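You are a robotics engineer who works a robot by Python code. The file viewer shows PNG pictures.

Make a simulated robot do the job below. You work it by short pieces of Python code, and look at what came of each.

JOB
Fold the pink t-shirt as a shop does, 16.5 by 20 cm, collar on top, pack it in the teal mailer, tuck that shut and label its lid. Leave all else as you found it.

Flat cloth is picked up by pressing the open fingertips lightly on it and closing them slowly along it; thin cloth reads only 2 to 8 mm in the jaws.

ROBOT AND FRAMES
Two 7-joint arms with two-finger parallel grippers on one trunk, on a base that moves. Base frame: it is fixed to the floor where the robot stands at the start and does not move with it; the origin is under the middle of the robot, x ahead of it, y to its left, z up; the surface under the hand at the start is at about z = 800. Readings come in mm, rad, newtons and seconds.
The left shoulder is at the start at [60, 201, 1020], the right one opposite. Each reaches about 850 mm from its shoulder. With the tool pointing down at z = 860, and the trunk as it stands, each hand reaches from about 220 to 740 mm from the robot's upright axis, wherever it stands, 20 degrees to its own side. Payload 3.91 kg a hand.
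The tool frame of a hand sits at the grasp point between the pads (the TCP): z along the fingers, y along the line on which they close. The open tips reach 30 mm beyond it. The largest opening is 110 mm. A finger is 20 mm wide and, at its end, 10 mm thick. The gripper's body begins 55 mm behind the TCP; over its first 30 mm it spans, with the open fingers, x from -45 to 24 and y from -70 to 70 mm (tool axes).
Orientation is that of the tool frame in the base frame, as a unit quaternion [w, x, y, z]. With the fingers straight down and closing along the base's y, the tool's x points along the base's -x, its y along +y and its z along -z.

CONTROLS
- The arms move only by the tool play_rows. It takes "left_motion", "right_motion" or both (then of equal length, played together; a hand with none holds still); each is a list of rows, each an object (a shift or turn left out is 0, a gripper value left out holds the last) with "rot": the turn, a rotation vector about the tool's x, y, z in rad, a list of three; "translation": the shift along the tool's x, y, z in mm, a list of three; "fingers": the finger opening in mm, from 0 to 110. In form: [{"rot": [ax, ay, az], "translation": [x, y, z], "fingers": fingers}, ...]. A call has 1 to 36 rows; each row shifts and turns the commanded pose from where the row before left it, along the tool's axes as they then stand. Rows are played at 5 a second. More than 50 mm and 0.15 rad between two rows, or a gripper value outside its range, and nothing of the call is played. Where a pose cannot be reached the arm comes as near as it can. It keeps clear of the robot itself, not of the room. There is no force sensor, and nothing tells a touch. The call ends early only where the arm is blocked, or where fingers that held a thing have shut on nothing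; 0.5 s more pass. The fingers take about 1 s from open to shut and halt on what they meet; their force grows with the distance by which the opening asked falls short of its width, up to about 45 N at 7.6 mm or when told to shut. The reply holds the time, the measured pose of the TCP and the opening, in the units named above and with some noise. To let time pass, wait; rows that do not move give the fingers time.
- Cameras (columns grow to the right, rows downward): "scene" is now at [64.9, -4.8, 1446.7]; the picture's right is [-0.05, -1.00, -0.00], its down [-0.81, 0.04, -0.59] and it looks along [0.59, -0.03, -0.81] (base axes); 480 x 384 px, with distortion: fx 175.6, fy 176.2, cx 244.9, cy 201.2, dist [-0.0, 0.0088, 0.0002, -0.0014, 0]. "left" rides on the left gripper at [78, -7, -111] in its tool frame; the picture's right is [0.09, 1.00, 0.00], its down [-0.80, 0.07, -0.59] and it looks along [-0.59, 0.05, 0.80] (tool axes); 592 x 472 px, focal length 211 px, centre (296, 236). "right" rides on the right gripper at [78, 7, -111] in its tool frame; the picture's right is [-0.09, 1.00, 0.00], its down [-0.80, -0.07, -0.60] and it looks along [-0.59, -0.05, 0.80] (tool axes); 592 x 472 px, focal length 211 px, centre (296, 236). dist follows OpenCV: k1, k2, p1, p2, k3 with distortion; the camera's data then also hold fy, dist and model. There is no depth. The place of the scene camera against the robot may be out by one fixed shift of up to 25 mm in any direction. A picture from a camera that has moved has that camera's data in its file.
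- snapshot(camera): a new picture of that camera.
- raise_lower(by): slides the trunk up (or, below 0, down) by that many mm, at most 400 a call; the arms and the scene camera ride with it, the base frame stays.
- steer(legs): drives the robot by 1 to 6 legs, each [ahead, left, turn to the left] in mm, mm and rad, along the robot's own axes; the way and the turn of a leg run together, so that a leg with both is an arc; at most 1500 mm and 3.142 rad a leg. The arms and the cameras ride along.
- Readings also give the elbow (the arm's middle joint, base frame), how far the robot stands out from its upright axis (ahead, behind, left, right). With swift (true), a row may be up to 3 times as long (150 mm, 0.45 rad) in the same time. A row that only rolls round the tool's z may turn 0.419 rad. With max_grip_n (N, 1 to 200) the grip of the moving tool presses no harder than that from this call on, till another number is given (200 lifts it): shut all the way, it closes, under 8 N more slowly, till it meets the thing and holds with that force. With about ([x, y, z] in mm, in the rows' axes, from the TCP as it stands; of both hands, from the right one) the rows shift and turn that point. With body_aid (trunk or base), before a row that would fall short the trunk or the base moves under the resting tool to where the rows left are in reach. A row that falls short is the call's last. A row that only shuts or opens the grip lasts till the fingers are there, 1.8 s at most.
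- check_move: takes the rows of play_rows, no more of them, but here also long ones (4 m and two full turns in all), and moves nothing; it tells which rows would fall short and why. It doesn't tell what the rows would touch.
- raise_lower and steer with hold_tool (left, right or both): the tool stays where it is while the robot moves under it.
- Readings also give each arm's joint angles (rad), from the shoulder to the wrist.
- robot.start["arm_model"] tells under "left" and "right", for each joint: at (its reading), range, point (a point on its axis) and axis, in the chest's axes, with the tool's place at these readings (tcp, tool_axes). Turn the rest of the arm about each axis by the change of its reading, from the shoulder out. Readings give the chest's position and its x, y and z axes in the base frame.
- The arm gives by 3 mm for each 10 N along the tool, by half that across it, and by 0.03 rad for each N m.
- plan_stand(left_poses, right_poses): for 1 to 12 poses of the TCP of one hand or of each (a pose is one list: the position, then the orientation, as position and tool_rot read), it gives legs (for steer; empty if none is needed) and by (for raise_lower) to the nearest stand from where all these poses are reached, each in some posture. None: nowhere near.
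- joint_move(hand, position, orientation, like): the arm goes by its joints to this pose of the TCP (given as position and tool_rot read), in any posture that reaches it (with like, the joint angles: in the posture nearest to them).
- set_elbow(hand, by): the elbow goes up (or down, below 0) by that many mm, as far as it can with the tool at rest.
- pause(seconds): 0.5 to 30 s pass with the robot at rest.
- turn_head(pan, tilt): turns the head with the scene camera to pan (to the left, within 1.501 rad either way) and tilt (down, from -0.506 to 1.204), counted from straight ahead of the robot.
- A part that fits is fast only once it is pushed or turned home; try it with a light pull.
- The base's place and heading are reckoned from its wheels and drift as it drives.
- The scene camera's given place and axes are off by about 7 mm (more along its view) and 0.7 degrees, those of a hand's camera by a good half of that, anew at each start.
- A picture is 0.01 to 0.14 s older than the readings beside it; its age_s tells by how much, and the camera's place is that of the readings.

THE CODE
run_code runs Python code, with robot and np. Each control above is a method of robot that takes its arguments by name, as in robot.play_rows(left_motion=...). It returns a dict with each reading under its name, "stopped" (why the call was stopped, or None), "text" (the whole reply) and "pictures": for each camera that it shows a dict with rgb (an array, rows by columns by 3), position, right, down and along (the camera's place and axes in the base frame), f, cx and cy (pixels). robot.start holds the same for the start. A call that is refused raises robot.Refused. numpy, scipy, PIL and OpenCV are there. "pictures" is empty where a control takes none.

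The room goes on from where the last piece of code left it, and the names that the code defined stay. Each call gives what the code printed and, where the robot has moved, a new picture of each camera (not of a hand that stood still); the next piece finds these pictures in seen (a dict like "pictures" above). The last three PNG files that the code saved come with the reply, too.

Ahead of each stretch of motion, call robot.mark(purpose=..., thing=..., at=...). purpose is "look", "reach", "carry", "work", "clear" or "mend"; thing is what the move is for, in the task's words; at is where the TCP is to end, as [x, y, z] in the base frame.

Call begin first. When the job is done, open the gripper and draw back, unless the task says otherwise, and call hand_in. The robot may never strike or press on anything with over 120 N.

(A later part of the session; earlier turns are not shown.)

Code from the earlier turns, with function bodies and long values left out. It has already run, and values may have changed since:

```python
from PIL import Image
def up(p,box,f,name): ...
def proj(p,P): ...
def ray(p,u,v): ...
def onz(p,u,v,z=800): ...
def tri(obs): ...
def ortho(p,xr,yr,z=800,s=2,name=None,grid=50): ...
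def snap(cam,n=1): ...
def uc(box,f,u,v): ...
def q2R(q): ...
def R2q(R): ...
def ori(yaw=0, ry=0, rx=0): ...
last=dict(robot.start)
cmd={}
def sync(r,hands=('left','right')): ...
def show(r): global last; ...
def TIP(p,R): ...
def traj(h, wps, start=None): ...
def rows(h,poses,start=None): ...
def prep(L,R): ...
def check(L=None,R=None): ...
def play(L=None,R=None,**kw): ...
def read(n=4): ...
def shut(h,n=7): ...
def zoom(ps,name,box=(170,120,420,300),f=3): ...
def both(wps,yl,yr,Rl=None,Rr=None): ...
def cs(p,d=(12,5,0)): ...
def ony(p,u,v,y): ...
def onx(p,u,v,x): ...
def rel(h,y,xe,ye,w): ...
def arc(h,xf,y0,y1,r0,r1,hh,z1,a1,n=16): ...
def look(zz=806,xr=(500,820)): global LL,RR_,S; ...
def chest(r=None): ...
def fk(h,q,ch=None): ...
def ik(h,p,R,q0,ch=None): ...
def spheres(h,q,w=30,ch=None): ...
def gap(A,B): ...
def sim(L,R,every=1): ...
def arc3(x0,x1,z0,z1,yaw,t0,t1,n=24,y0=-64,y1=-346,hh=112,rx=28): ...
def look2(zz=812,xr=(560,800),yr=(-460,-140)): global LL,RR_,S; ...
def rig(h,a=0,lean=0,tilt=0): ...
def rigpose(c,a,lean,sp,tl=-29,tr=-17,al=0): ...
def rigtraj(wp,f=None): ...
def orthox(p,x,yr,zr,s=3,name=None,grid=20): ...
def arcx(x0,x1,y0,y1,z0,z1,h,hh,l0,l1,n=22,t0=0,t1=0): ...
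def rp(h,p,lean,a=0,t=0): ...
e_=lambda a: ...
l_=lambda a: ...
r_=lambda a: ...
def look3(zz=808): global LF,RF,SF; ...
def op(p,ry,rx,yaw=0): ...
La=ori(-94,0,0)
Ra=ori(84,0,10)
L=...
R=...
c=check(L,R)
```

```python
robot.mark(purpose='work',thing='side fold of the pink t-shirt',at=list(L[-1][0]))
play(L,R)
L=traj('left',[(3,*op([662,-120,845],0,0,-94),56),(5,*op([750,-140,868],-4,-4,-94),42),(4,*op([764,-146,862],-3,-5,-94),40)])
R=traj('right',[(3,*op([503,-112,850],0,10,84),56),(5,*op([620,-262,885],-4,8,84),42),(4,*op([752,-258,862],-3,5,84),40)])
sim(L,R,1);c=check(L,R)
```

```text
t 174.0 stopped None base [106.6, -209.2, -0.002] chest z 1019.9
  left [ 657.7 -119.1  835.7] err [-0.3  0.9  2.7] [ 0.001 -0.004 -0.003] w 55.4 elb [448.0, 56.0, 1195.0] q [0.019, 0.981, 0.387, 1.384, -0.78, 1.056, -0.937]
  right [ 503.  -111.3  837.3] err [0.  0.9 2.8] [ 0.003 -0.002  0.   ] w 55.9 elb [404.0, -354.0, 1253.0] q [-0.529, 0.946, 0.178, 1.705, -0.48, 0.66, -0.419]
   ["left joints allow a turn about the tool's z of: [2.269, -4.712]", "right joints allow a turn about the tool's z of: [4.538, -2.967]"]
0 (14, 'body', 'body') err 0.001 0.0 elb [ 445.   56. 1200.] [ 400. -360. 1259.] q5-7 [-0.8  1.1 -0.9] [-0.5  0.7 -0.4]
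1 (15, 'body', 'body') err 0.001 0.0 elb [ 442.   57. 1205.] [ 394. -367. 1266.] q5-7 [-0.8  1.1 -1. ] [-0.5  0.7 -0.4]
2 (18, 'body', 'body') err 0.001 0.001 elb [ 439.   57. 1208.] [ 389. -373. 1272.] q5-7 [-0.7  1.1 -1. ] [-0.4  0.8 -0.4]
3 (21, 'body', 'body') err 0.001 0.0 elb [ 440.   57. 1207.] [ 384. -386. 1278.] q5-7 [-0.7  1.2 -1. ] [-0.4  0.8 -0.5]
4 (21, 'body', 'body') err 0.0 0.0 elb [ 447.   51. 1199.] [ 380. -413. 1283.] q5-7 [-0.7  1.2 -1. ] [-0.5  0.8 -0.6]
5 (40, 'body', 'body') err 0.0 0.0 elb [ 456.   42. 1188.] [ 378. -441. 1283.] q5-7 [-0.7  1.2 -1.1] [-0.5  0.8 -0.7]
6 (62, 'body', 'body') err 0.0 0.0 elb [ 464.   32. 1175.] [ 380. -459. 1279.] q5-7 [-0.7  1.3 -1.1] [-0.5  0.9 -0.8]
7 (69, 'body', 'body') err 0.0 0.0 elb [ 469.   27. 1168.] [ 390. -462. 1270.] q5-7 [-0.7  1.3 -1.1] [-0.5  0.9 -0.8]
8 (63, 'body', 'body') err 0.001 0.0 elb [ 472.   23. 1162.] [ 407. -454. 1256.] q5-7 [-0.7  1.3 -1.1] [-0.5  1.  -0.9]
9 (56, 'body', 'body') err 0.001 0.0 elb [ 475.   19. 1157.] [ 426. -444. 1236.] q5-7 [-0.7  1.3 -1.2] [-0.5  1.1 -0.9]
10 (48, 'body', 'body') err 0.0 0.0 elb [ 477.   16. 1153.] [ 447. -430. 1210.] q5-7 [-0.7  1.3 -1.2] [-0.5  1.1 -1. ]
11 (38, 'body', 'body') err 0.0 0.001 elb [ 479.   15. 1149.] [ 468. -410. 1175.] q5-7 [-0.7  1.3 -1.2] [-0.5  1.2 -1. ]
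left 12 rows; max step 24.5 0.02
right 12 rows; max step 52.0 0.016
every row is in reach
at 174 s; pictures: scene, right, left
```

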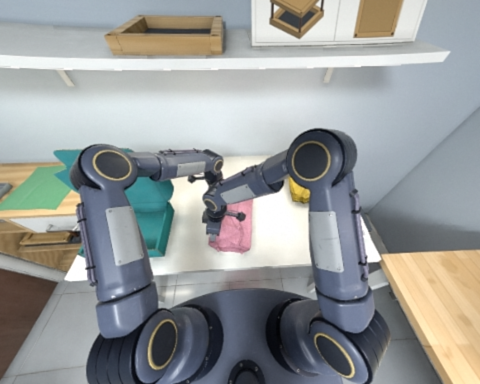

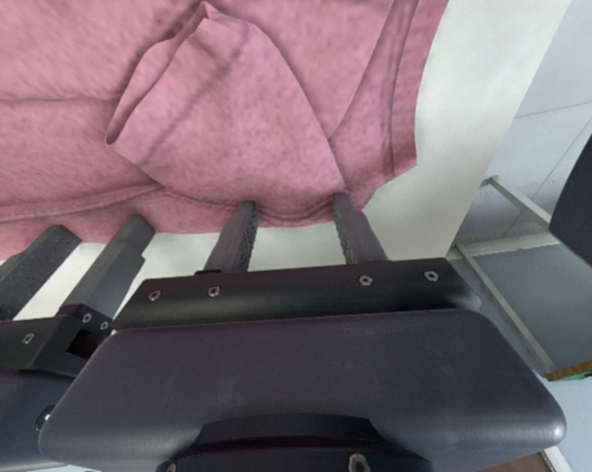

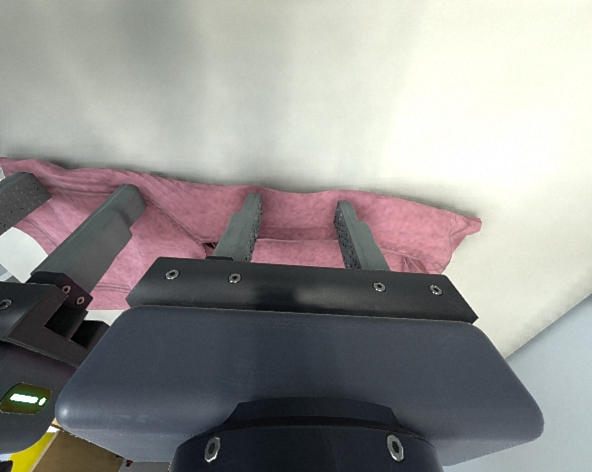

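```python
L=traj('left',[(3,*op([662,-120,845],0,0,-94),56),(6,*op([745,-138,868],-4,-4,-94),42),(5,*op([764,-146,862],-3,-5,-94),40)])
R=traj('right',[(3,*op([503,-112,850],0,10,84),56),(6,*op([615,-258,885],-4,8,84),42),(5,*op([752,-258,862],-3,5,84),40)])
c=check(L,R)
robot.mark(purpose='reach',thing='hem of the pink t-shirt',at=list(L[-1][0]))
play(L,R)
LF=snap('left',4);RF=snap('right',4);SF=snap('scene',8)
a=ortho(LF,(560,820),(-310,-80),s=3,z=806,grid=20);b=ortho(RF,(560,820),(-310,-80),s=3,z=806,grid=20)
Image.fromarray(np.hstack([a,b])).save('a.png')
ortho(cs(SF),(380,820),(-340,-30),s=2.3,name='c.png',z=806)
```

```text
left 14 rows; max step 18.7 0.016
right 14 rows; max step 41.7 0.013
every row is in reach
t 177.4 stopped None base [106.6, -209.2, -0.002] chest z 1019.7
  left [ 762.2 -142.8  892. ] err [-0.2  0.6  0.2] [ 0.003 -0.001 -0.003] w 41.5 elb [476.0, 16.0, 1155.0] q [-0.063, 1.155, 0.438, 0.813, -0.696, 1.304, -1.171]
  right [ 750.4 -261.6  893.5] err [-0.  -1.   1.7] [-0.004 -0.005  0.004] w 41.0 elb [465.0, -412.0, 1179.0] q [-0.19, 1.117, 0.187, 0.859, -0.459, 1.229, -1.026]
   ["left joints allow a turn about the tool's z of: [1.92, -4.538]", "right joints allow a turn about the tool's z of: [4.363, -2.094]"]
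at 177 s; pictures: scene, right, left, a.png, c.png
```

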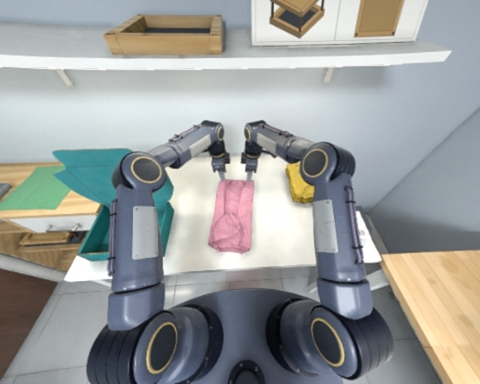

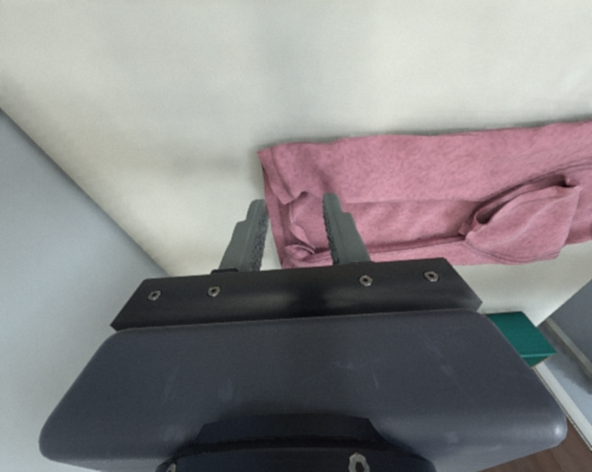

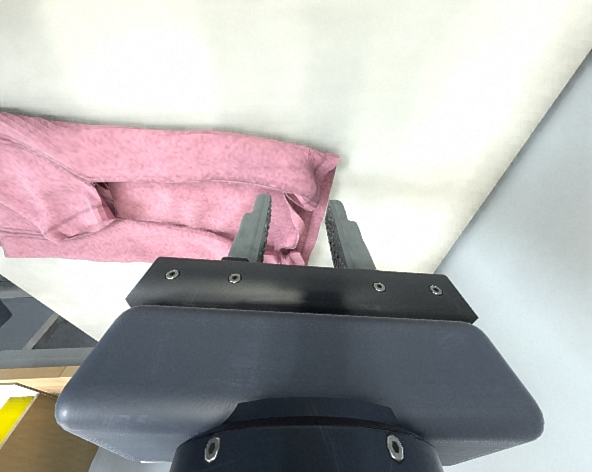

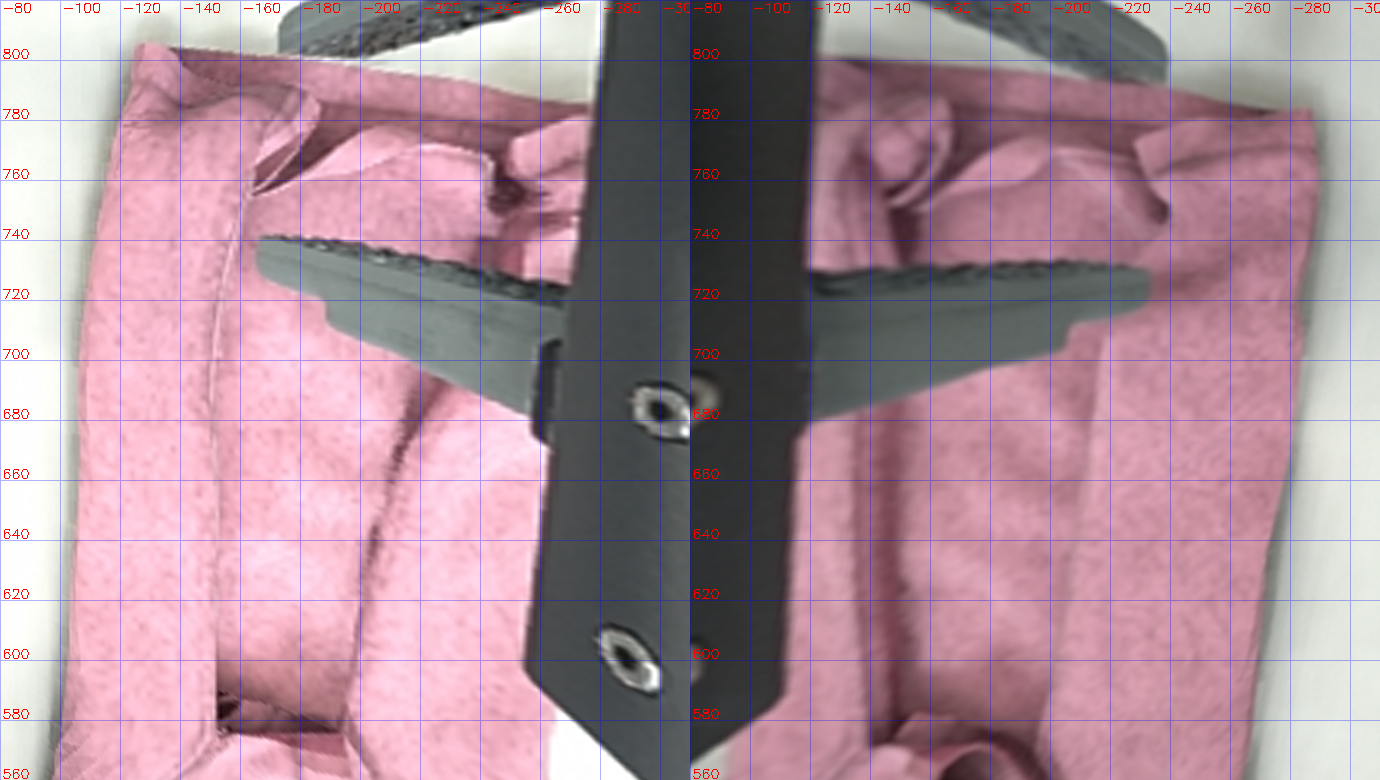

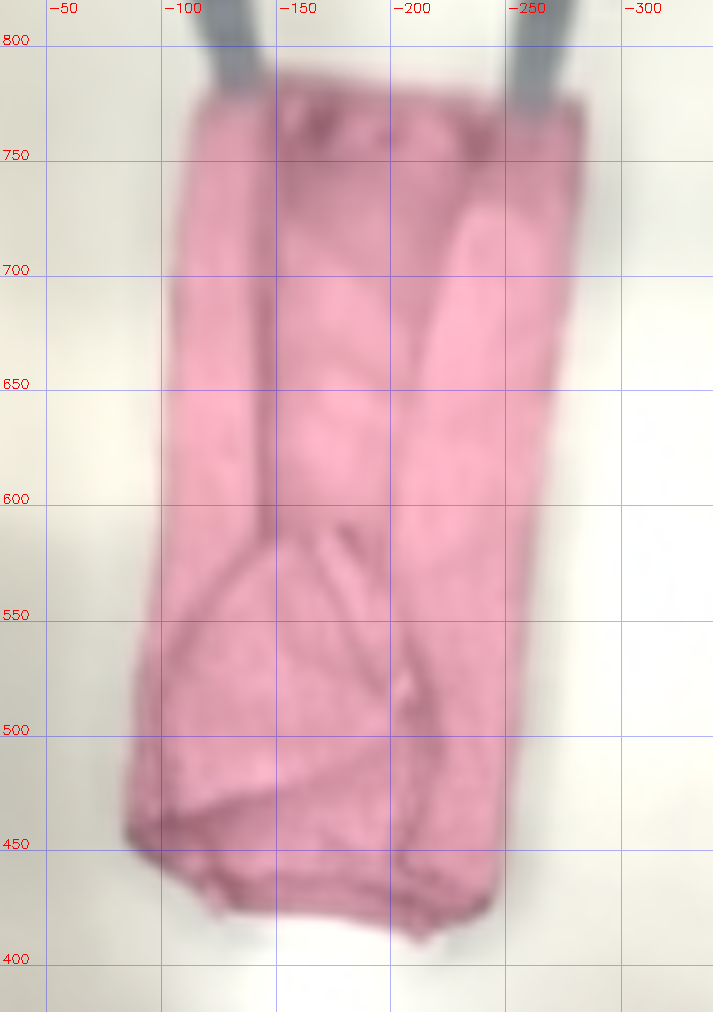

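```python
A=rig('left',-5.7,0,-4);B=rig('right',-5.7,0,4)
L=traj('left',[(3,TIP([762,-141,822],A),A,42),(3,TIP([762,-141,804],A),A,42)])
R=traj('right',[(3,TIP([751,-262,822],B),B,42),(3,TIP([751,-262,803],B),B,42)])
c=check(L,R)
play(L,R)
robot.mark(purpose='work',thing='hem of the pink t-shirt',at=list(L[-1][0]))
play(shut('left',6),shut('right',6))
zoom([snap('left',2),snap('right',2)],'a.png')
SF=snap('scene',8);ortho(cs(SF),(380,820),(-340,-30),s=2.3,name='c.png',z=804)
```

```text
left 6 rows; max step 16.2 0.023
right 6 rows; max step 16.0 0.016
every row is in reach
t 178.8 stopped None base [106.6, -209.2, -0.002] chest z 1020.5
  left [ 762.5 -138.1  835. ] err [0.3 0.8 1.1] [ 0.003 -0.003 -0.002] w 41.7 elb [491.0, 12.0, 1116.0] q [-0.028, 1.278, 0.459, 0.747, -0.74, 1.307, -1.225]
  right [ 750.7 -264.6  835.1] err [-0.1 -0.5  2.2] [-0.003 -0.001  0.001] w 41.0 elb [481.0, -406.0, 1145.0] q [-0.164, 1.227, 0.169, 0.822, -0.468, 1.196, -1.049]
   ["left joints allow a turn about the tool's z of: [1.745, -4.538]", "right joints allow a turn about the tool's z of: [4.363, -2.094]"]
t 186.2 stopped None base [106.6, -209.2, -0.002] chest z 1020.4
  left [ 761.9 -138.   835. ] err [-0.3  0.9  1.1] [-0.001 -0.004 -0.003] w 7.7 elb [490.0, 13.0, 1117.0] q [-0.026, 1.271, 0.457, 0.763, -0.742, 1.295, -1.216]
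  right [ 750.6 -264.   835.4] err [-0.2  0.1  2.5] [0.002 0.002 0.002] w 4.2 elb [481.0, -405.0, 1146.0] q [-0.168, 1.225, 0.168, 0.827, -0.471, 1.19, -1.044]
   ["left joints allow a turn about the tool's z of: [1.745, -4.538]", "right joints allow a turn about the tool's z of: [4.363, -2.094]"]
at 186 s; pictures: scene, right, left, a.png, c.png
```

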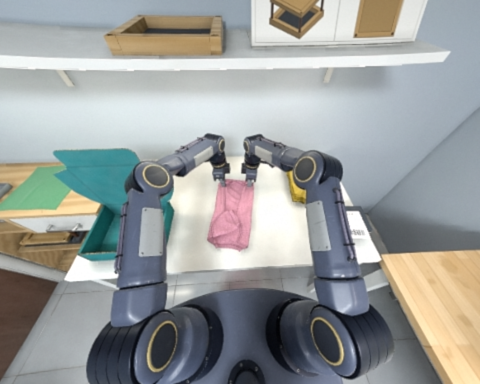

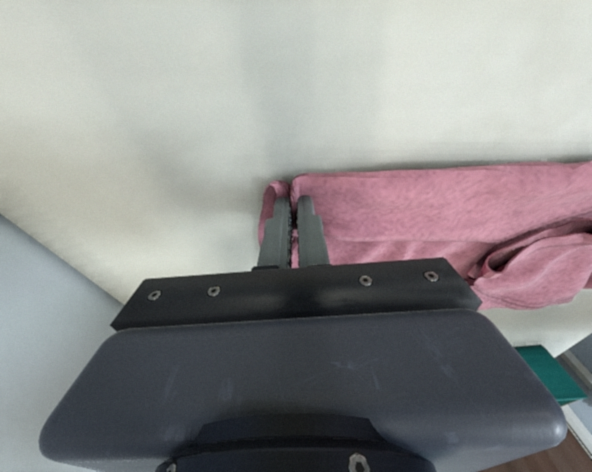

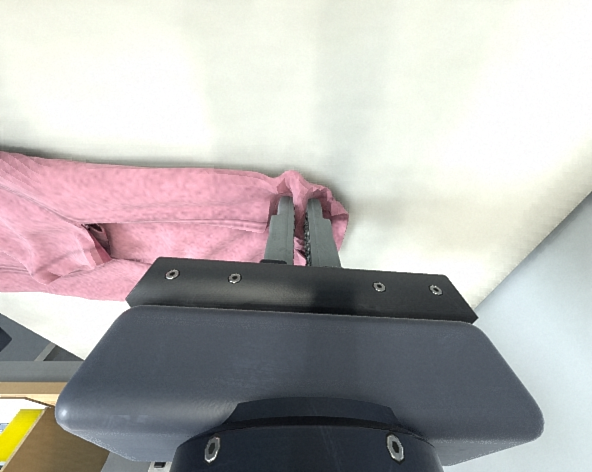

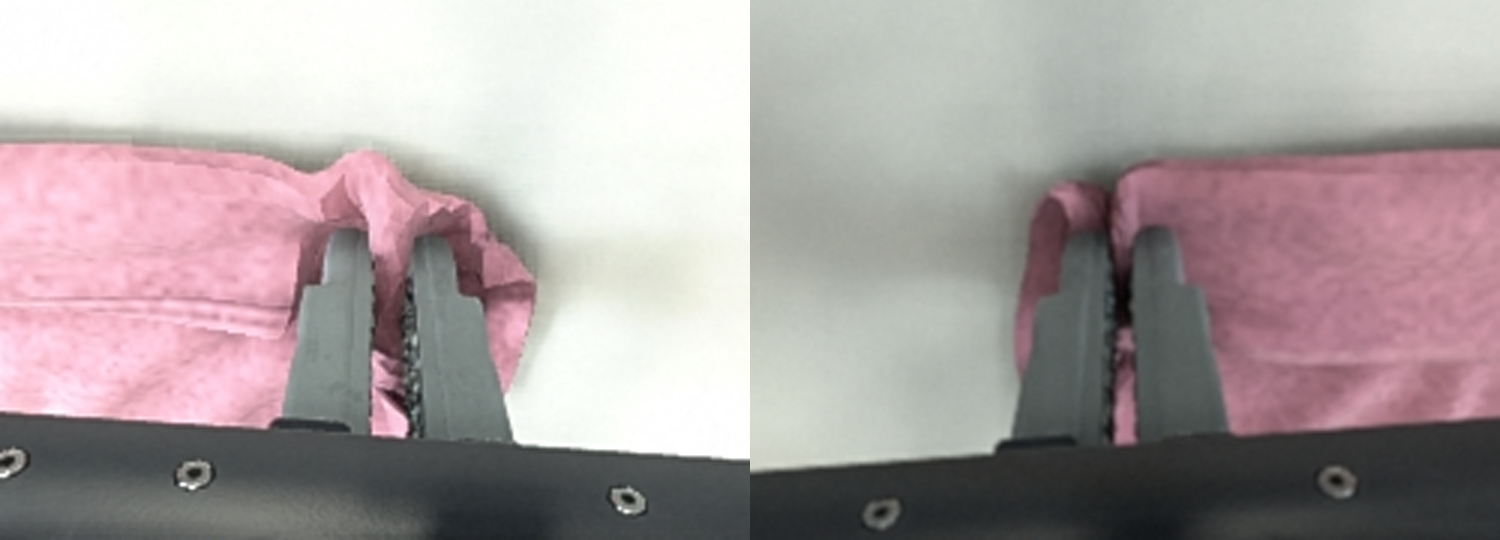

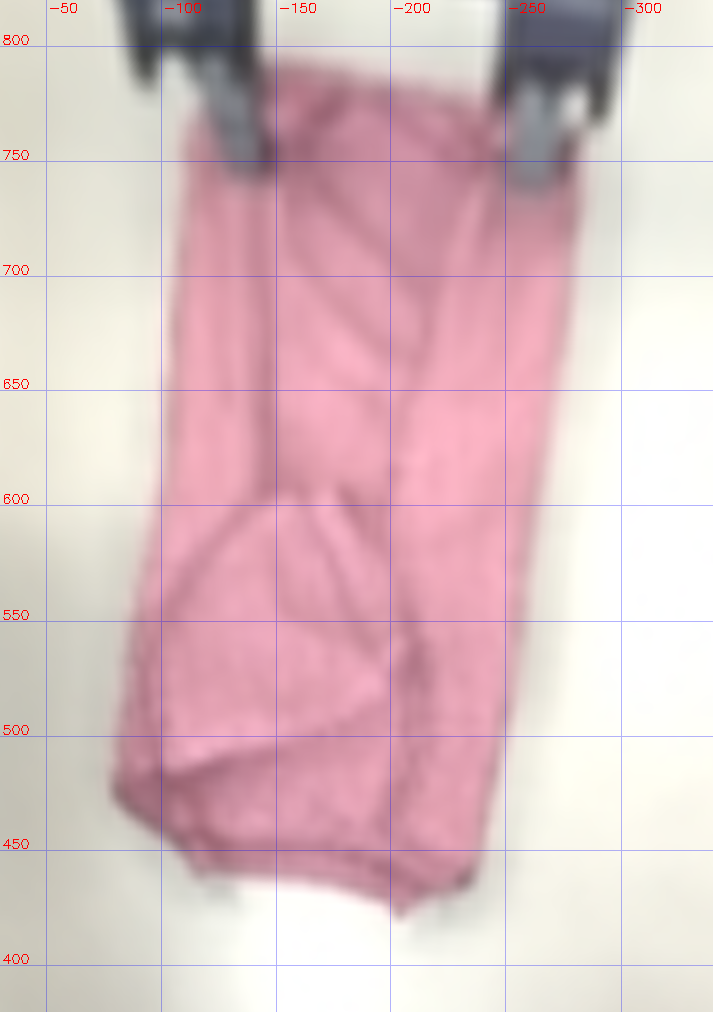

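```python
def arc4(h,p0,p1,hh,l1,t,a0=-5.7,a1=-7,n=20):
    out=[];p0=np.array(p0,float);p1=np.array(p1,float)
    for i in range(1,n+1):
        u=i/n; u=0.5*u+0.5*(3*u*u-2*u**3); th=np.pi*u; s_=(1-np.cos(th))/2
        R_=rig(h,a0+(a1-a0)*u,l1*max(0,(u-.25)/.75),t); p=p0+(p1-p0)*s_; p[2]=p0[2]+(p1[2]-p0[2])*u+hh*np.sin(th)
        out.append([TIP(p,R_),R_,0.])
    return out
L=arc4('left',[762,-141,805],[538,-113,828],88,-28,-4);R=arc4('right',[751,-262,805],[523,-233,828],88,-28,4)
sim(L,R,4);c=check(L,R)
def look4(zz=812,xr=(400,680),yr=(-290,-50)):
    global LF,RF,SF
    LF=snap('left',4);RF=snap('right',4);SF=snap('scene',8)
    a=ortho(LF,xr,yr,s=3,z=zz,grid=20);b=ortho(RF,xr,yr,s=3,z=zz,grid=20)
    Image.fromarray(np.hstack([a,b])).save('a.png')
    ortho(cs(SF),(xr[0]-20,xr[1]+20),(yr[0]-20,yr[1]+20),s=3,name='c.png',z=zz,grid=20)
if 'every row' in c['text']:
    robot.mark(purpose='work',thing='hem of the pink t-shirt',at=list(L[-1][0]))
    play(L,R); look4()
```

```text
0 (46, 'body', 'body') err 0.0 0.0 elb [ 491.   11. 1118.] [ 481. -405. 1147.] q5-7 [-0.7  1.3 -1.2] [-0.5  1.2 -1.1]
4 (46, 'body', 'body') err 0.0 0.0 elb [ 475.   27. 1158.] [ 462. -414. 1187.] q5-7 [-0.7  1.3 -1.2] [-0.5  1.2 -1. ]
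8 (46, 'body', 'body') err 0.0 0.0 elb [ 415.   75. 1234.] [ 402. -433. 1265.] q5-7 [-0.7  1.1 -1. ] [-0.5  1.  -0.8]
12 (46, 'body', 'body') err 0.0 0.0 elb [ 346.   97. 1287.] [ 339. -427. 1312.] q5-7 [-0.9  0.8 -0.8] [-0.7  0.7 -0.4]
16 (45, 'body', 'body') err 0.0 0.0 elb [ 329.   78. 1304.] [ 313. -373. 1323.] q5-7 [-1.3  0.4 -0.2] [-1.1  0.4  0.1]
19 (45, 'body', 'body') err 0.0 0.0 elb [ 348.   66. 1296.] [ 296. -310. 1315.] q5-7 [-1.9  0.4  0.3] [-1.4  0.2  0.5]
left 20 rows; max step 23.4 0.041
right 20 rows; max step 23.8 0.041
every row is in reach
t 190.7 stopped None base [106.6, -209.2, -0.002] chest z 1020.2
  left [ 523.6 -108.5  854.4] err [-0.7  0.7 -0. ] [ 0.     0.002 -0.005] w 7.1 elb [346.0, 68.0, 1296.0] q [-0.103, 0.56, 0.19, 2.285, -1.887, 0.415, 0.276]
  right [ 509.3 -232.7  856.3] err [0.5 0.7 1.9] [-0.003 -0.001  0.002] w 4.1 elb [303.0, -325.0, 1316.0] q [-0.941, 0.75, -0.374, 2.173, -1.417, 0.304, 0.513]
   ["left joints allow a turn about the tool's z of: [4.363, -2.967]", "right joints allow a turn about the tool's z of: [5.061, -3.491]"]
at 191 s; pictures: scene, right, left, a.png, c.png
```

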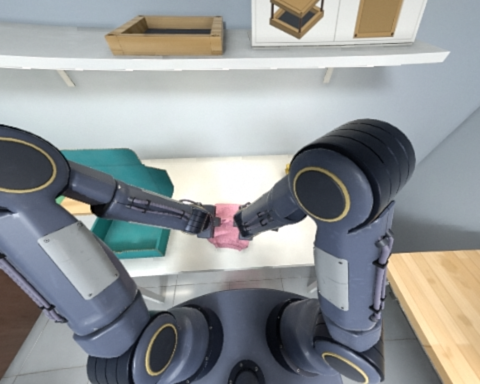

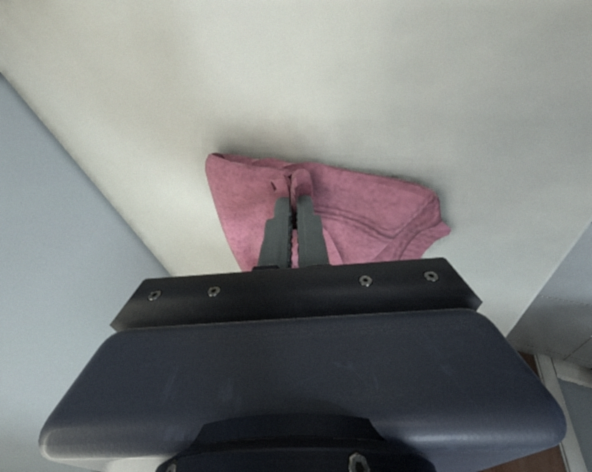

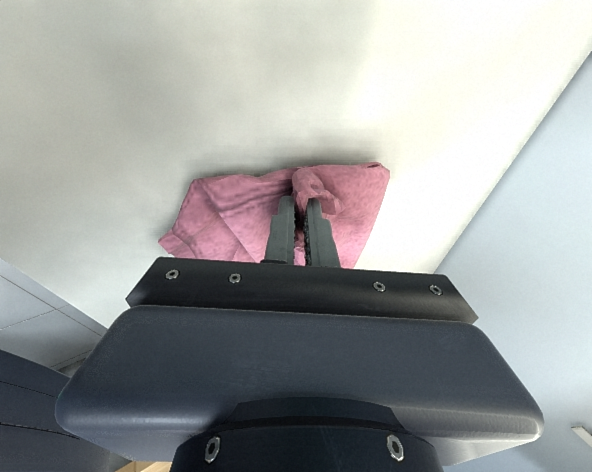

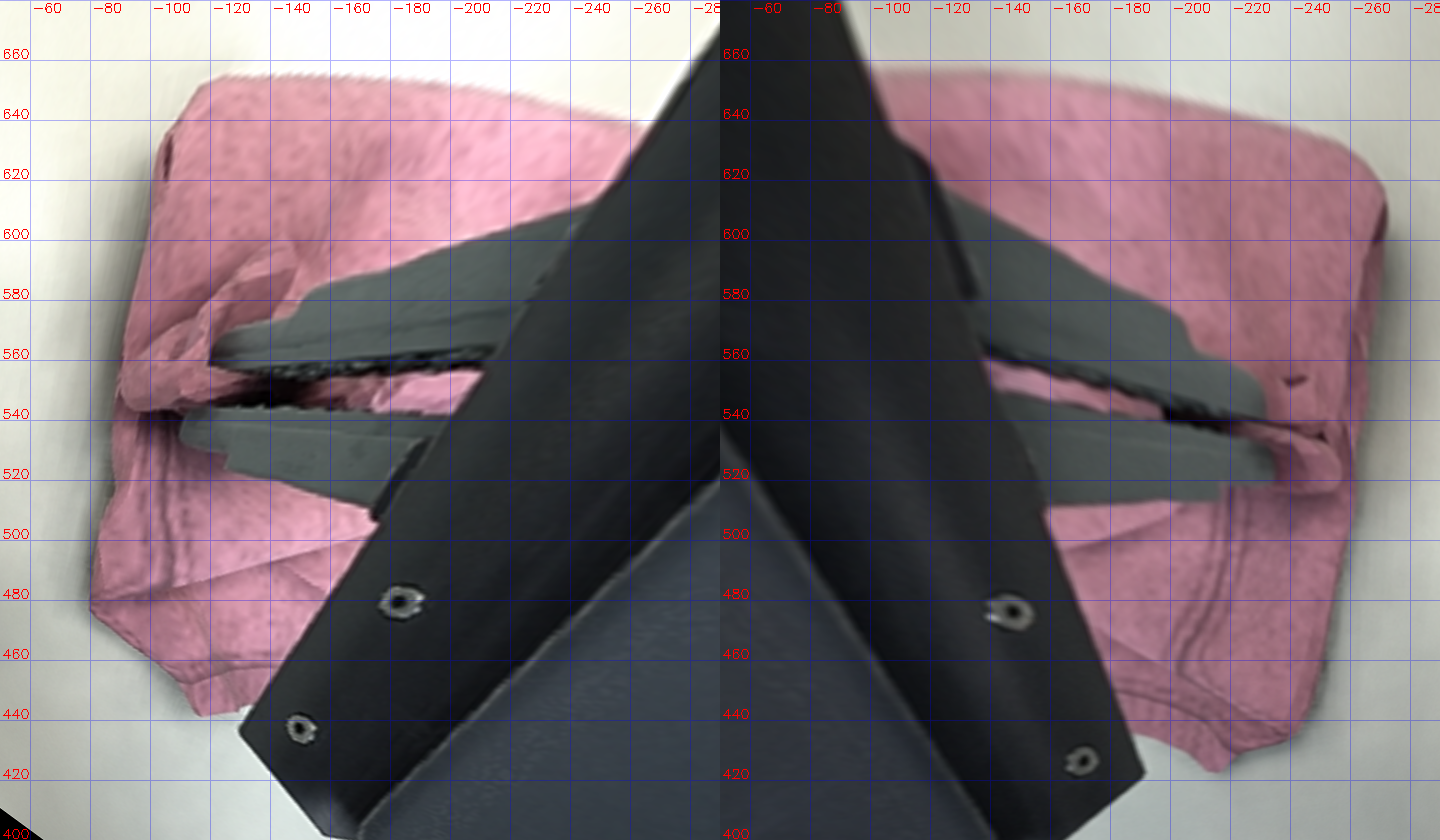

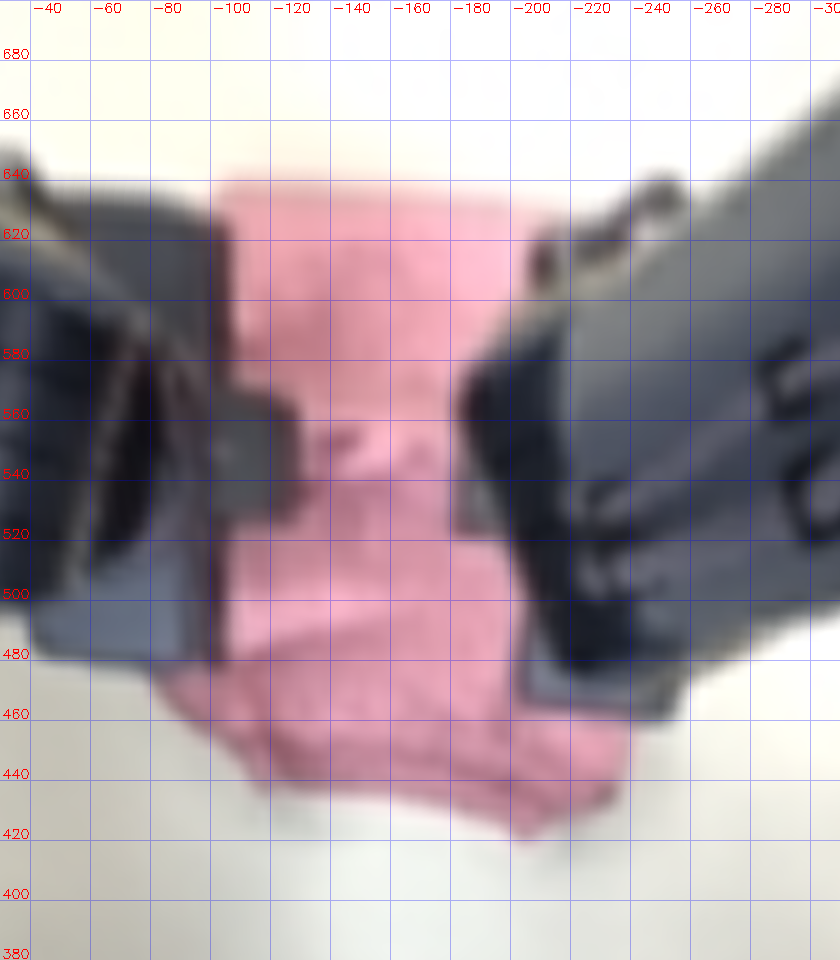

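```python
ax=np.array([np.cos(np.radians(-7)),np.sin(np.radians(-7)),0])
def w4(h,p,d,z,lean,t,a=-7):
    R_=rig(h,a,lean,t); q=np.array([p[0],p[1],z],float)+ax*d; return TIP(q,R_),R_
pl=(538,-113);pr=(523,-233)
L=traj('left',[(2,*w4('left',pl,-8,825,-28,-4),0),(2,*w4('left',pl,-10,827,-26,-4),22),(4,*w4('left',pl,-50,826,-14,-4),22),(4,*w4('left',pl,-35,885,-5,-8),30),(6,*w4('left',pl,50,895,4,-18),52)])
R=traj('right',[(2,*w4('right',pr,-8,824,-28,4),0),(2,*w4('right',pr,-10,826,-26,4),22),(4,*w4('right',pr,-50,824,-14,4),22),(4,*w4('right',pr,-35,885,-5,2),30),(6,*w4('right',pr,50,895,4,-6),52)])
sim(L,R,4);c=check(L,R)
if 'every row' in c['text']:
    robot.mark(purpose='clear',thing='hem of the pink t-shirt',at=list(L[-1][0]))
    play(L,R); look4(815)
```

```text
0 (45, 'body', 'body') err 0.0 0.0 elb [ 348.   69. 1294.] [ 301. -315. 1315.] q5-7 [-1.9  0.4  0.3] [-1.5  0.3  0.6]
4 (45, 'body', 'body') err 0.0 0.0 elb [ 339.   63. 1302.] [ 315. -345. 1316.] q5-7 [-1.6  0.4 -0. ] [-1.2  0.3  0.3]
8 (46, 'body', 'body') err 0.0 0.0 elb [ 329.   89. 1299.] [ 337. -400. 1313.] q5-7 [-1.   0.5 -0.6] [-0.9  0.5 -0.1]
12 (50, 'body', 'body') err 0.0 0.0 elb [ 321.  116. 1293.] [ 341. -437. 1310.] q5-7 [-0.6  0.8 -1. ] [-0.6  0.9 -0.4]
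16 (53, 'body', 'body') err 0.0 0.0 elb [ 368.  124. 1256.] [ 383. -421. 1281.] q5-7 [-0.5  1.  -1.2] [-0.5  1.2 -0.6]
17 (54, 'body', 'body') err 0.0 0.0 elb [ 383.  123. 1242.] [ 396. -415. 1269.] q5-7 [-0.4  1.1 -1.2] [-0.5  1.2 -0.7]
left 18 rows; max step 21.1 0.052
right 18 rows; max step 22.0 0.052
every row is in reach
t 194.8 stopped None base [106.6, -209.2, -0.002] chest z 1020.5
  left [ 590.6 -108.5  923.4] err [-0.1  1.6 -0.1] [ 0.001 -0.002  0.001] w 52.0 elb [380.0, 124.0, 1245.0] q [0.237, 0.707, 0.569, 1.595, -0.428, 1.08, -1.196]
  right [ 575.5 -235.8  926.6] err [0.4 0.4 1.8] [ 0.001  0.    -0.001] w 52.0 elb [394.0, -415.0, 1272.0] q [-0.365, 0.801, 0.192, 1.482, -0.51, 1.229, -0.654]
   ["left joints allow a turn about the tool's z of: [2.269, -5.236]", "right joints allow a turn about the tool's z of: [4.712, -2.618]"]
at 195 s; pictures: scene, right, left, a.png, c.png
```

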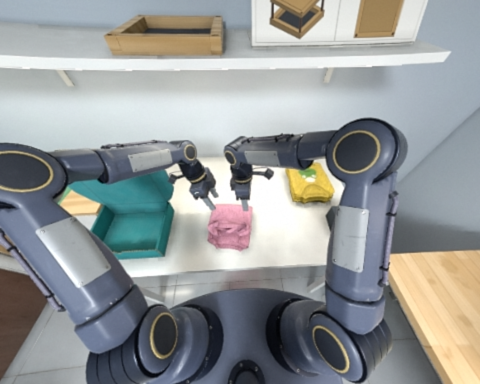

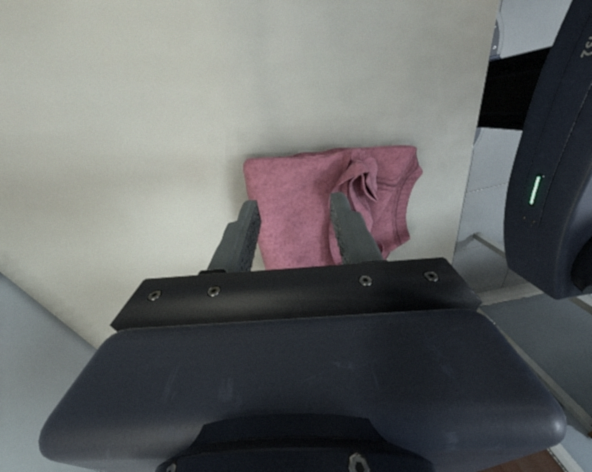

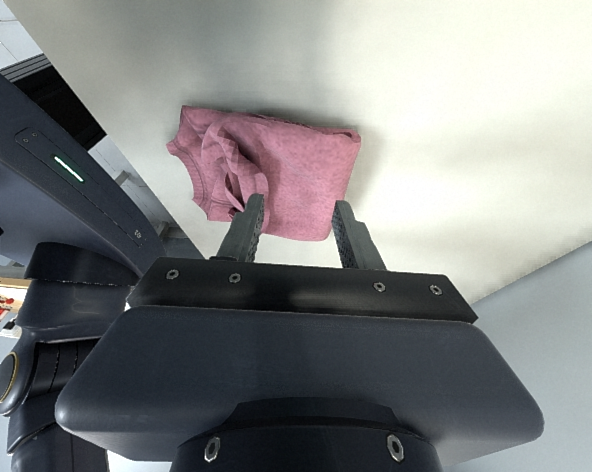

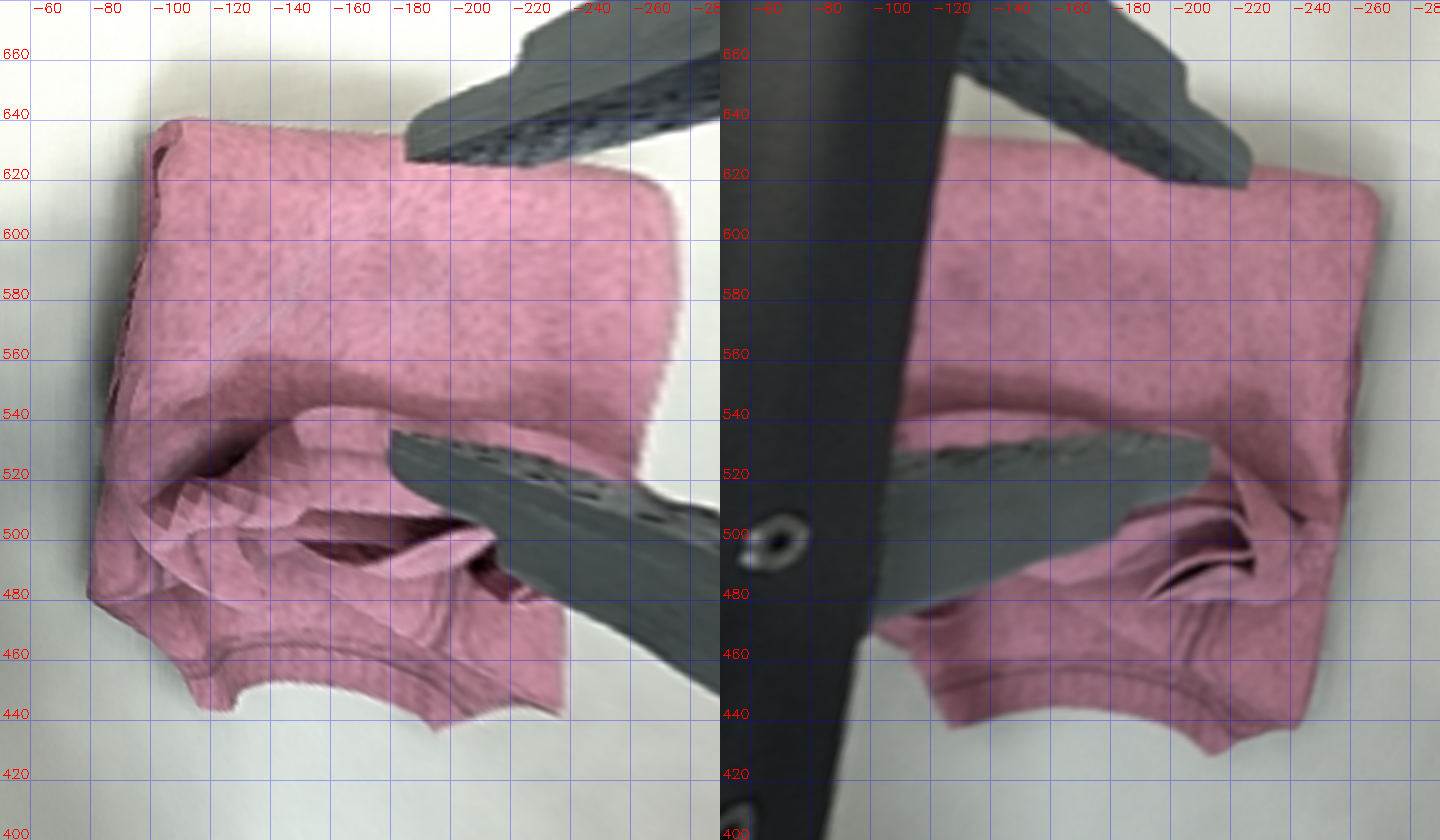

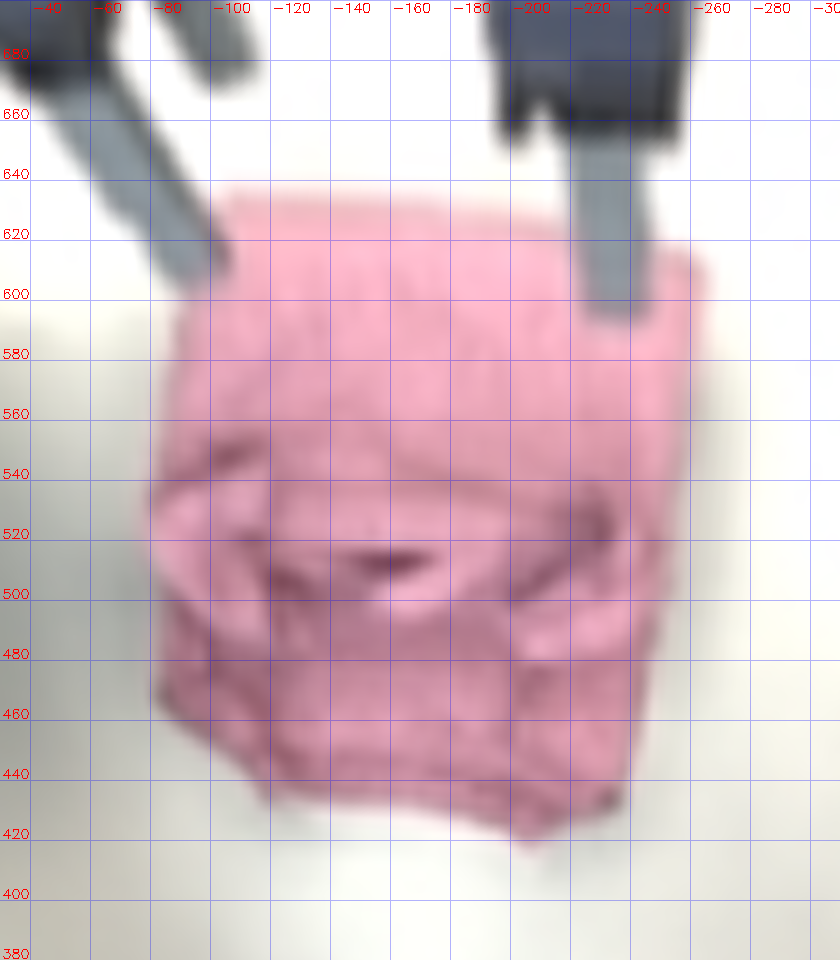

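```python
TL,TR=-31,-23
GL=rig('left',-7,11,TL);GR=rig('right',-7,11,TR)
pl=np.array([618,-133,0.]);pr=np.array([605,-238,0.])
Z=lambda p,z:np.array([p[0],p[1],z],float)
L=traj('left',[(4,TIP(Z(pl,862)+[0,6,0],GL),GL,52),(3,TIP(Z(pl,832),GL),None,52),(3,TIP(Z(pl,811),GL),None,52)])
R=traj('right',[(4,TIP(Z(pr,862),GR),GR,52),(3,TIP(Z(pr,832),GR),None,52),(3,TIP(Z(pr,810),GR),None,52)])
sim(L,R,3);c=check(L,R)
```

```text
0 (47, 'body', 'wrist') err 0.0 0.0 elb [ 397.  127. 1227.] [ 412. -395. 1254.] q5-7 [-0.4  1.1 -1.2] [-0.5  1.3 -0.7]
3 (28, 'body', 'wrist') err 0.0 0.0 elb [ 425.  139. 1179.] [ 444. -341. 1201.] q5-7 [-0.3  1.2 -1.3] [-0.6  1.6 -0.7]
6 (22, 'body', 'wrist') err 0.0 0.0 elb [ 435.  137. 1164.] [ 452. -338. 1188.] q5-7 [-0.3  1.1 -1.3] [-0.6  1.5 -0.7]
9 (22, 'body', 'wrist') err 0.0 0.0 elb [ 441.  137. 1152.] [ 457. -335. 1177.] q5-7 [-0.3  1.1 -1.4] [-0.6  1.5 -0.7]
left 10 rows; max step 15.5 0.064
right 10 rows; max step 16.6 0.08
every row is in reach
at 195 s; pictures: scene
```

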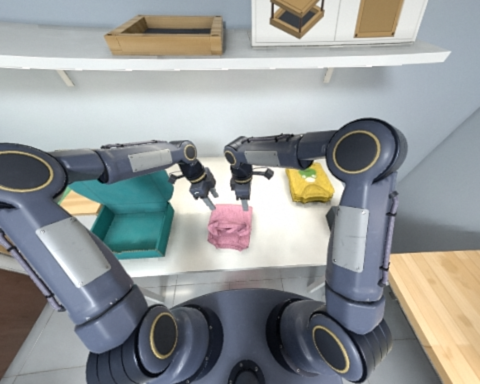

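```python
def slab(x,y,z,st=6):
    g=np.meshgrid(*[np.linspace(a,b,max(2,int(abs(b-a)/st)+1)) for a,b in(x,y,z)]); return np.stack([q.ravel() for q in g],1)
OBS={'front':slab((418,421),(76,336),(800,867)),'rwall':slab((418,623),(76,88),(800,867)),'lwall':slab((418,623),(324,336),(800,867)),'back':slab((620,623),(76,336),(800,867)),
     'lid':slab((620,626),(80,332),(867,1125)),'rwing':slab((620,626),(29,80),(880,1045)),'lwing':slab((620,626),(332,383),(880,1045))}
def ogap(S,obs=None):
    best=(1e9,)
    P=np.array([a[0] for a in S]);r=np.array([a[1] for a in S])
    for k,Q in (obs or OBS).items():
        D=np.linalg.norm(P[:,None]-Q[None],axis=2).min(1)-r
        if D.min()<best[0]: best=(round(D.min()),S[D.argmin()][2],k)
    return best
def sim2(L,R,every=2,ch=None,q0=None,obs=None):
    PP,n=prep(L or [cmd['left']],R or [cmd['right']]); q=q0 or {h:last[h+'_joint angles'] for h in PP}; q=dict(q)
    for i in range(n):
        e={}
        for h in PP: q[h],e[h]=ik(h,PP[h][i][0],PP[h][i][1],q[h],ch)
        if i%every==0 or i==n-1:
            A=spheres('left',q['left'],max(8,PP['left'][i][2]),ch);B=spheres('right',q['right'],max(8,PP['right'][i][2]),ch)
            print(i,gap(A,B),'L',ogap(A,obs),'R',ogap(B,obs),'err',round(e['left'],2),round(e['right'],2),'q4-7',q['left'][3:].round(1),q['right'][3:].round(1))
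    return q
TL,TR=23,31
GL=rig('left',-7,11,TL);GR=rig('right',-7,11,TR)
pl=np.array([619,-126,0.]);pr=np.array([606,-231,0.])
L=traj('left',[(7,TIP(Z(pl,866),GL),GL,52),(3,TIP(Z(pl,832),GL),None,52),(3,TIP(Z(pl,811),GL),None,52)])
R=traj('right',[(7,TIP(Z(pr,866)+[0,-6,0],GR),GR,52),(3,TIP(Z(pr,832),GR),None,52),(3,TIP(Z(pr,811),GR),None,52)])
qg=sim2(L,R,3)
# later: flip on the table, turn, and the mailer
def rigtraj(wp,f=None,start=None):
    L=[];R=[]
    for w in wp:
        n=w[0]; l,r=rigpose(w[1],w[2],w[3],106,TL,TR); L.append((n,l[0],l[1],f));R.append((n,r[0],r[1],f))
    return traj('left',L,start and start[0]),traj('right',R,start and start[1])
L1,R1=rigtraj([(4,[612,-180,900],-7,5),(5,[640,-185,1000],-5,0),(5,[560,-185,930],-3,-15),(6,[450,-185,825],0,-35),(6,[500,-185,1000],0,-5),(12,[520,-180,1030],-90,0)],0,(L[-1],R[-1]))
q1=sim2(L1,R1,4,q0=qg)
c0,C0=chest(); chb=(c0+[60-106.6,260+209.2,0],C0); sh=np.array([60-106.6,260+209.2,0])
st=([L1[-1][0]+sh,L1[-1][1],0],[R1[-1][0]+sh,R1[-1][1],0])
L2,R2=rigtraj([(6,[524,60,1030],-90,0),(4,[524,130,980],-90,10),(4,[524,200,920],-90,18),(4,[524,260,860],-90,22),(3,[524,280,826],-90,24)],0,st)
print(); q2=sim2(L2,R2,3,ch=chb,q0=q1)
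```

```text
0 (50, 'body', 'body') L (18, 'cam', 'rwing') R (226, 'wrist', 'rwing') err 0.0 0.0 q4-7 [ 1.5 -0.5  1.1 -1.1] [ 1.5 -0.5  1.2 -0.7]
3 (42, 'body', 'body') L (71, 'cam', 'rwing') R (254, 'body', 'rwing') err 0.0 0.0 q4-7 [ 1.4 -0.7  1.3 -1. ] [ 1.5 -0.3  1.  -0.9]
6 (28, 'wrist', 'body') L (121, 'cam', 'rwing') R (261, 'finger', 'rwing') err 0.0 0.0 q4-7 [ 1.2 -0.8  1.5 -0.9] [ 1.5 -0.1  0.9 -1.1]
9 (22, 'wrist', 'body') L (121, 'cam', 'rwing') R (257, 'finger', 'rwing') err 0.0 0.0 q4-7 [ 1.3 -0.8  1.5 -0.9] [ 1.5 -0.2  0.8 -1.1]
12 (22, 'wrist', 'body') L (121, 'cam', 'rwing') R (261, 'finger', 'rwing') err 0.0 0.0 q4-7 [ 1.3 -0.9  1.4 -0.9] [ 1.5 -0.2  0.8 -1.1]
0 (22, 'wrist', 'body') L (119, 'cam', 'rwing') R (257, 'finger', 'rwing') err 0.0 0.0 q4-7 [ 1.3 -0.8  1.4 -0.9] [ 1.6 -0.2  0.8 -1.1]
4 (22, 'wrist', 'body') L (126, 'cam', 'rwing') R (257, 'finger', 'rwing') err 0.0 0.0 q4-7 [ 1.3 -0.8  1.5 -0.9] [ 1.6 -0.2  0.9 -1.1]
8 (22, 'wrist', 'body') L (154, 'finger', 'rwing') R (261, 'finger', 'rwing') err 0.0 0.0 q4-7 [ 1.1 -0.8  1.7 -0.9] [ 1.4 -0.2  1.1 -1.1]
12 (22, 'wrist', 'body') L (149, 'cam', 'rwing') R (265, 'finger', 'rwing') err 0.0 0.0 q4-7 [ 1.6 -0.9  1.3 -0.5] [ 1.9 -0.2  0.6 -1.2]
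16 (22, 'wrist', 'body') L (196, 'finger', 'rwing') R (289, 'finger', 'rwing') err 0.0 0.0 q4-7 [ 2.1 -1.2  1.1  0.2] [ 2.4 -0.4 -0.1 -1.1]
20 (22, 'wrist', 'body') L (202, 'finger', 'rwall') R (309, 'finger', 'rwing') err 0.0 0.0 q4-7 [ 2.3 -1.3  1.   0.6] [ 2.5 -0.3 -0.5 -1.2]
24 (23, 'wrist', 'body') L (193, 'finger', 'rwing') R (285, 'finger', 'rwing') err 0.0 0.0 q4-7 [ 1.8 -0.8  1.4 -0.4] [ 2.  -0.2  0.7 -1.1]
28 (15, 'wrist', 'body') L (183, 'finger', 'rwing') R (282, 'finger', 'rwing') err 0.0 0.0 q4-7 [ 1.7 -0.8  1.5 -0.9] [ 2.  -0.2  0.7 -0.6]
32 (-1, 'wrist', 'body') L (180, 'finger', 'rwing') R (262, 'finger', 'rwing') err 0.0 0.0 q4-7 [ 1.7 -0.9  1.3 -1.4] [ 2.1 -0.7  0.7  0.4]
36 (11, 'wrist', 'body') L (179, 'body', 'rwing') R (243, 'body', 'rwing') err 0.0 0.0 q4-7 [ 1.7 -0.9  1.2 -1.9] [ 2.  -0.9  1.   1.4]
37 (17, 'fore', 'fore') L (177, 'body', 'rwing') R (238, 'body', 'rwing') err 0.0 0.0 q4-7 [ 1.7 -0.9  1.1 -2.1] [ 2.  -0.9  1.1  1.5]

0 (22, 'fore', 'wrist') L (74, 'finger', 'lid') R (162, 'finger', 'front') err 0.0 0.0 q4-7 [ 1.6 -0.9  1.2 -2. ] [ 2.1 -0.9  1.   1.4]
3 (22, 'fore', 'wrist') L (44, 'finger', 'lid') R (151, 'finger', 'lid') err 0.0 0.0 q4-7 [ 1.1 -1.   1.4 -2. ] [ 2.2 -0.7  0.8  0.8]
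6 (20, 'fore', 'wrist') L (37, 'finger', 'lid') R (144, 'finger', 'lid') err 0.0 0.0 q4-7 [ 0.9 -1.   1.4 -2. ] [ 2.2 -0.6  0.7  0.6]
9 (21, 'fore', 'wrist') L (11, 'cam', 'lid') R (114, 'finger', 'rwall') err 0.0 0.0 q4-7 [ 1.2 -1.1  1.4 -2. ] [ 2.3 -0.8  0.5  0.9]
12 (22, 'wrist', 'body') L (2, 'cam', 'lid') R (76, 'finger', 'front') err 0.0 0.0 q4-7 [ 1.3 -1.1  1.3 -1.9] [ 2.3 -1.2  0.4  1.5]
15 (22, 'wrist', 'body') L (2, 'cam', 'lid') R (42, 'finger', 'front') err 0.0 0.0 q4-7 [ 1.5 -1.2  1.3 -1.9] [ 2.3 -1.9  0.3  2.3]
18 (22, 'wrist', 'body') L (2, 'cam', 'lid') R (20, 'finger', 'front') err 0.0 0.0 q4-7 [ 1.6 -1.3  1.2 -1.8] [ 2.3 -2.3  0.5  2.7]
20 (22, 'wrist', 'body') L (2, 'cam', 'lid') R (-1, 'body', 'front') err 0.0 0.0 q4-7 [ 1.6 -1.3  1.2 -1.8] [ 2.3 -2.4  0.6  2.8]
at 195 s; pictures: none, as the robot has not moved
```

```python
c=check(L,R)
robot.mark(purpose='reach',thing='fold of the pink t-shirt',at=list(L[-1][0]))
play(L,R)
zoom([snap('left',2),snap('right',2)],'a.png',box=(150,100,450,290),f=2.6)
```

```text
left 13 rows; max step 13.0 0.104
right 13 rows; max step 13.2 0.094
every row is in reach
t 197.9 stopped None base [106.6, -209.2, -0.002] chest z 1020.6
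  left [ 622.8 -137.9  838. ] err [-0.   0.4 -0.1] [ 0.003 -0.005 -0.004] w 52.2 elb [459.0, -33.0, 1189.0] q [-0.255, 1.107, 0.234, 1.274, -0.84, 1.414, -0.869]
  right [ 609.6 -247.5  837. ] err [ 0.6 -0.6  0.8] [-0.001  0.     0.003] w 52.0 elb [438.0, -526.0, 1190.0] q [0.168, 0.948, 0.426, 1.55, -0.175, 0.777, -1.14]
   ["left joints allow a turn about the tool's z of: [2.269, -4.887]", "right joints allow a turn about the tool's z of: [2.443, -2.443]"]
at 198 s; pictures: scene, right, left, a.png
```

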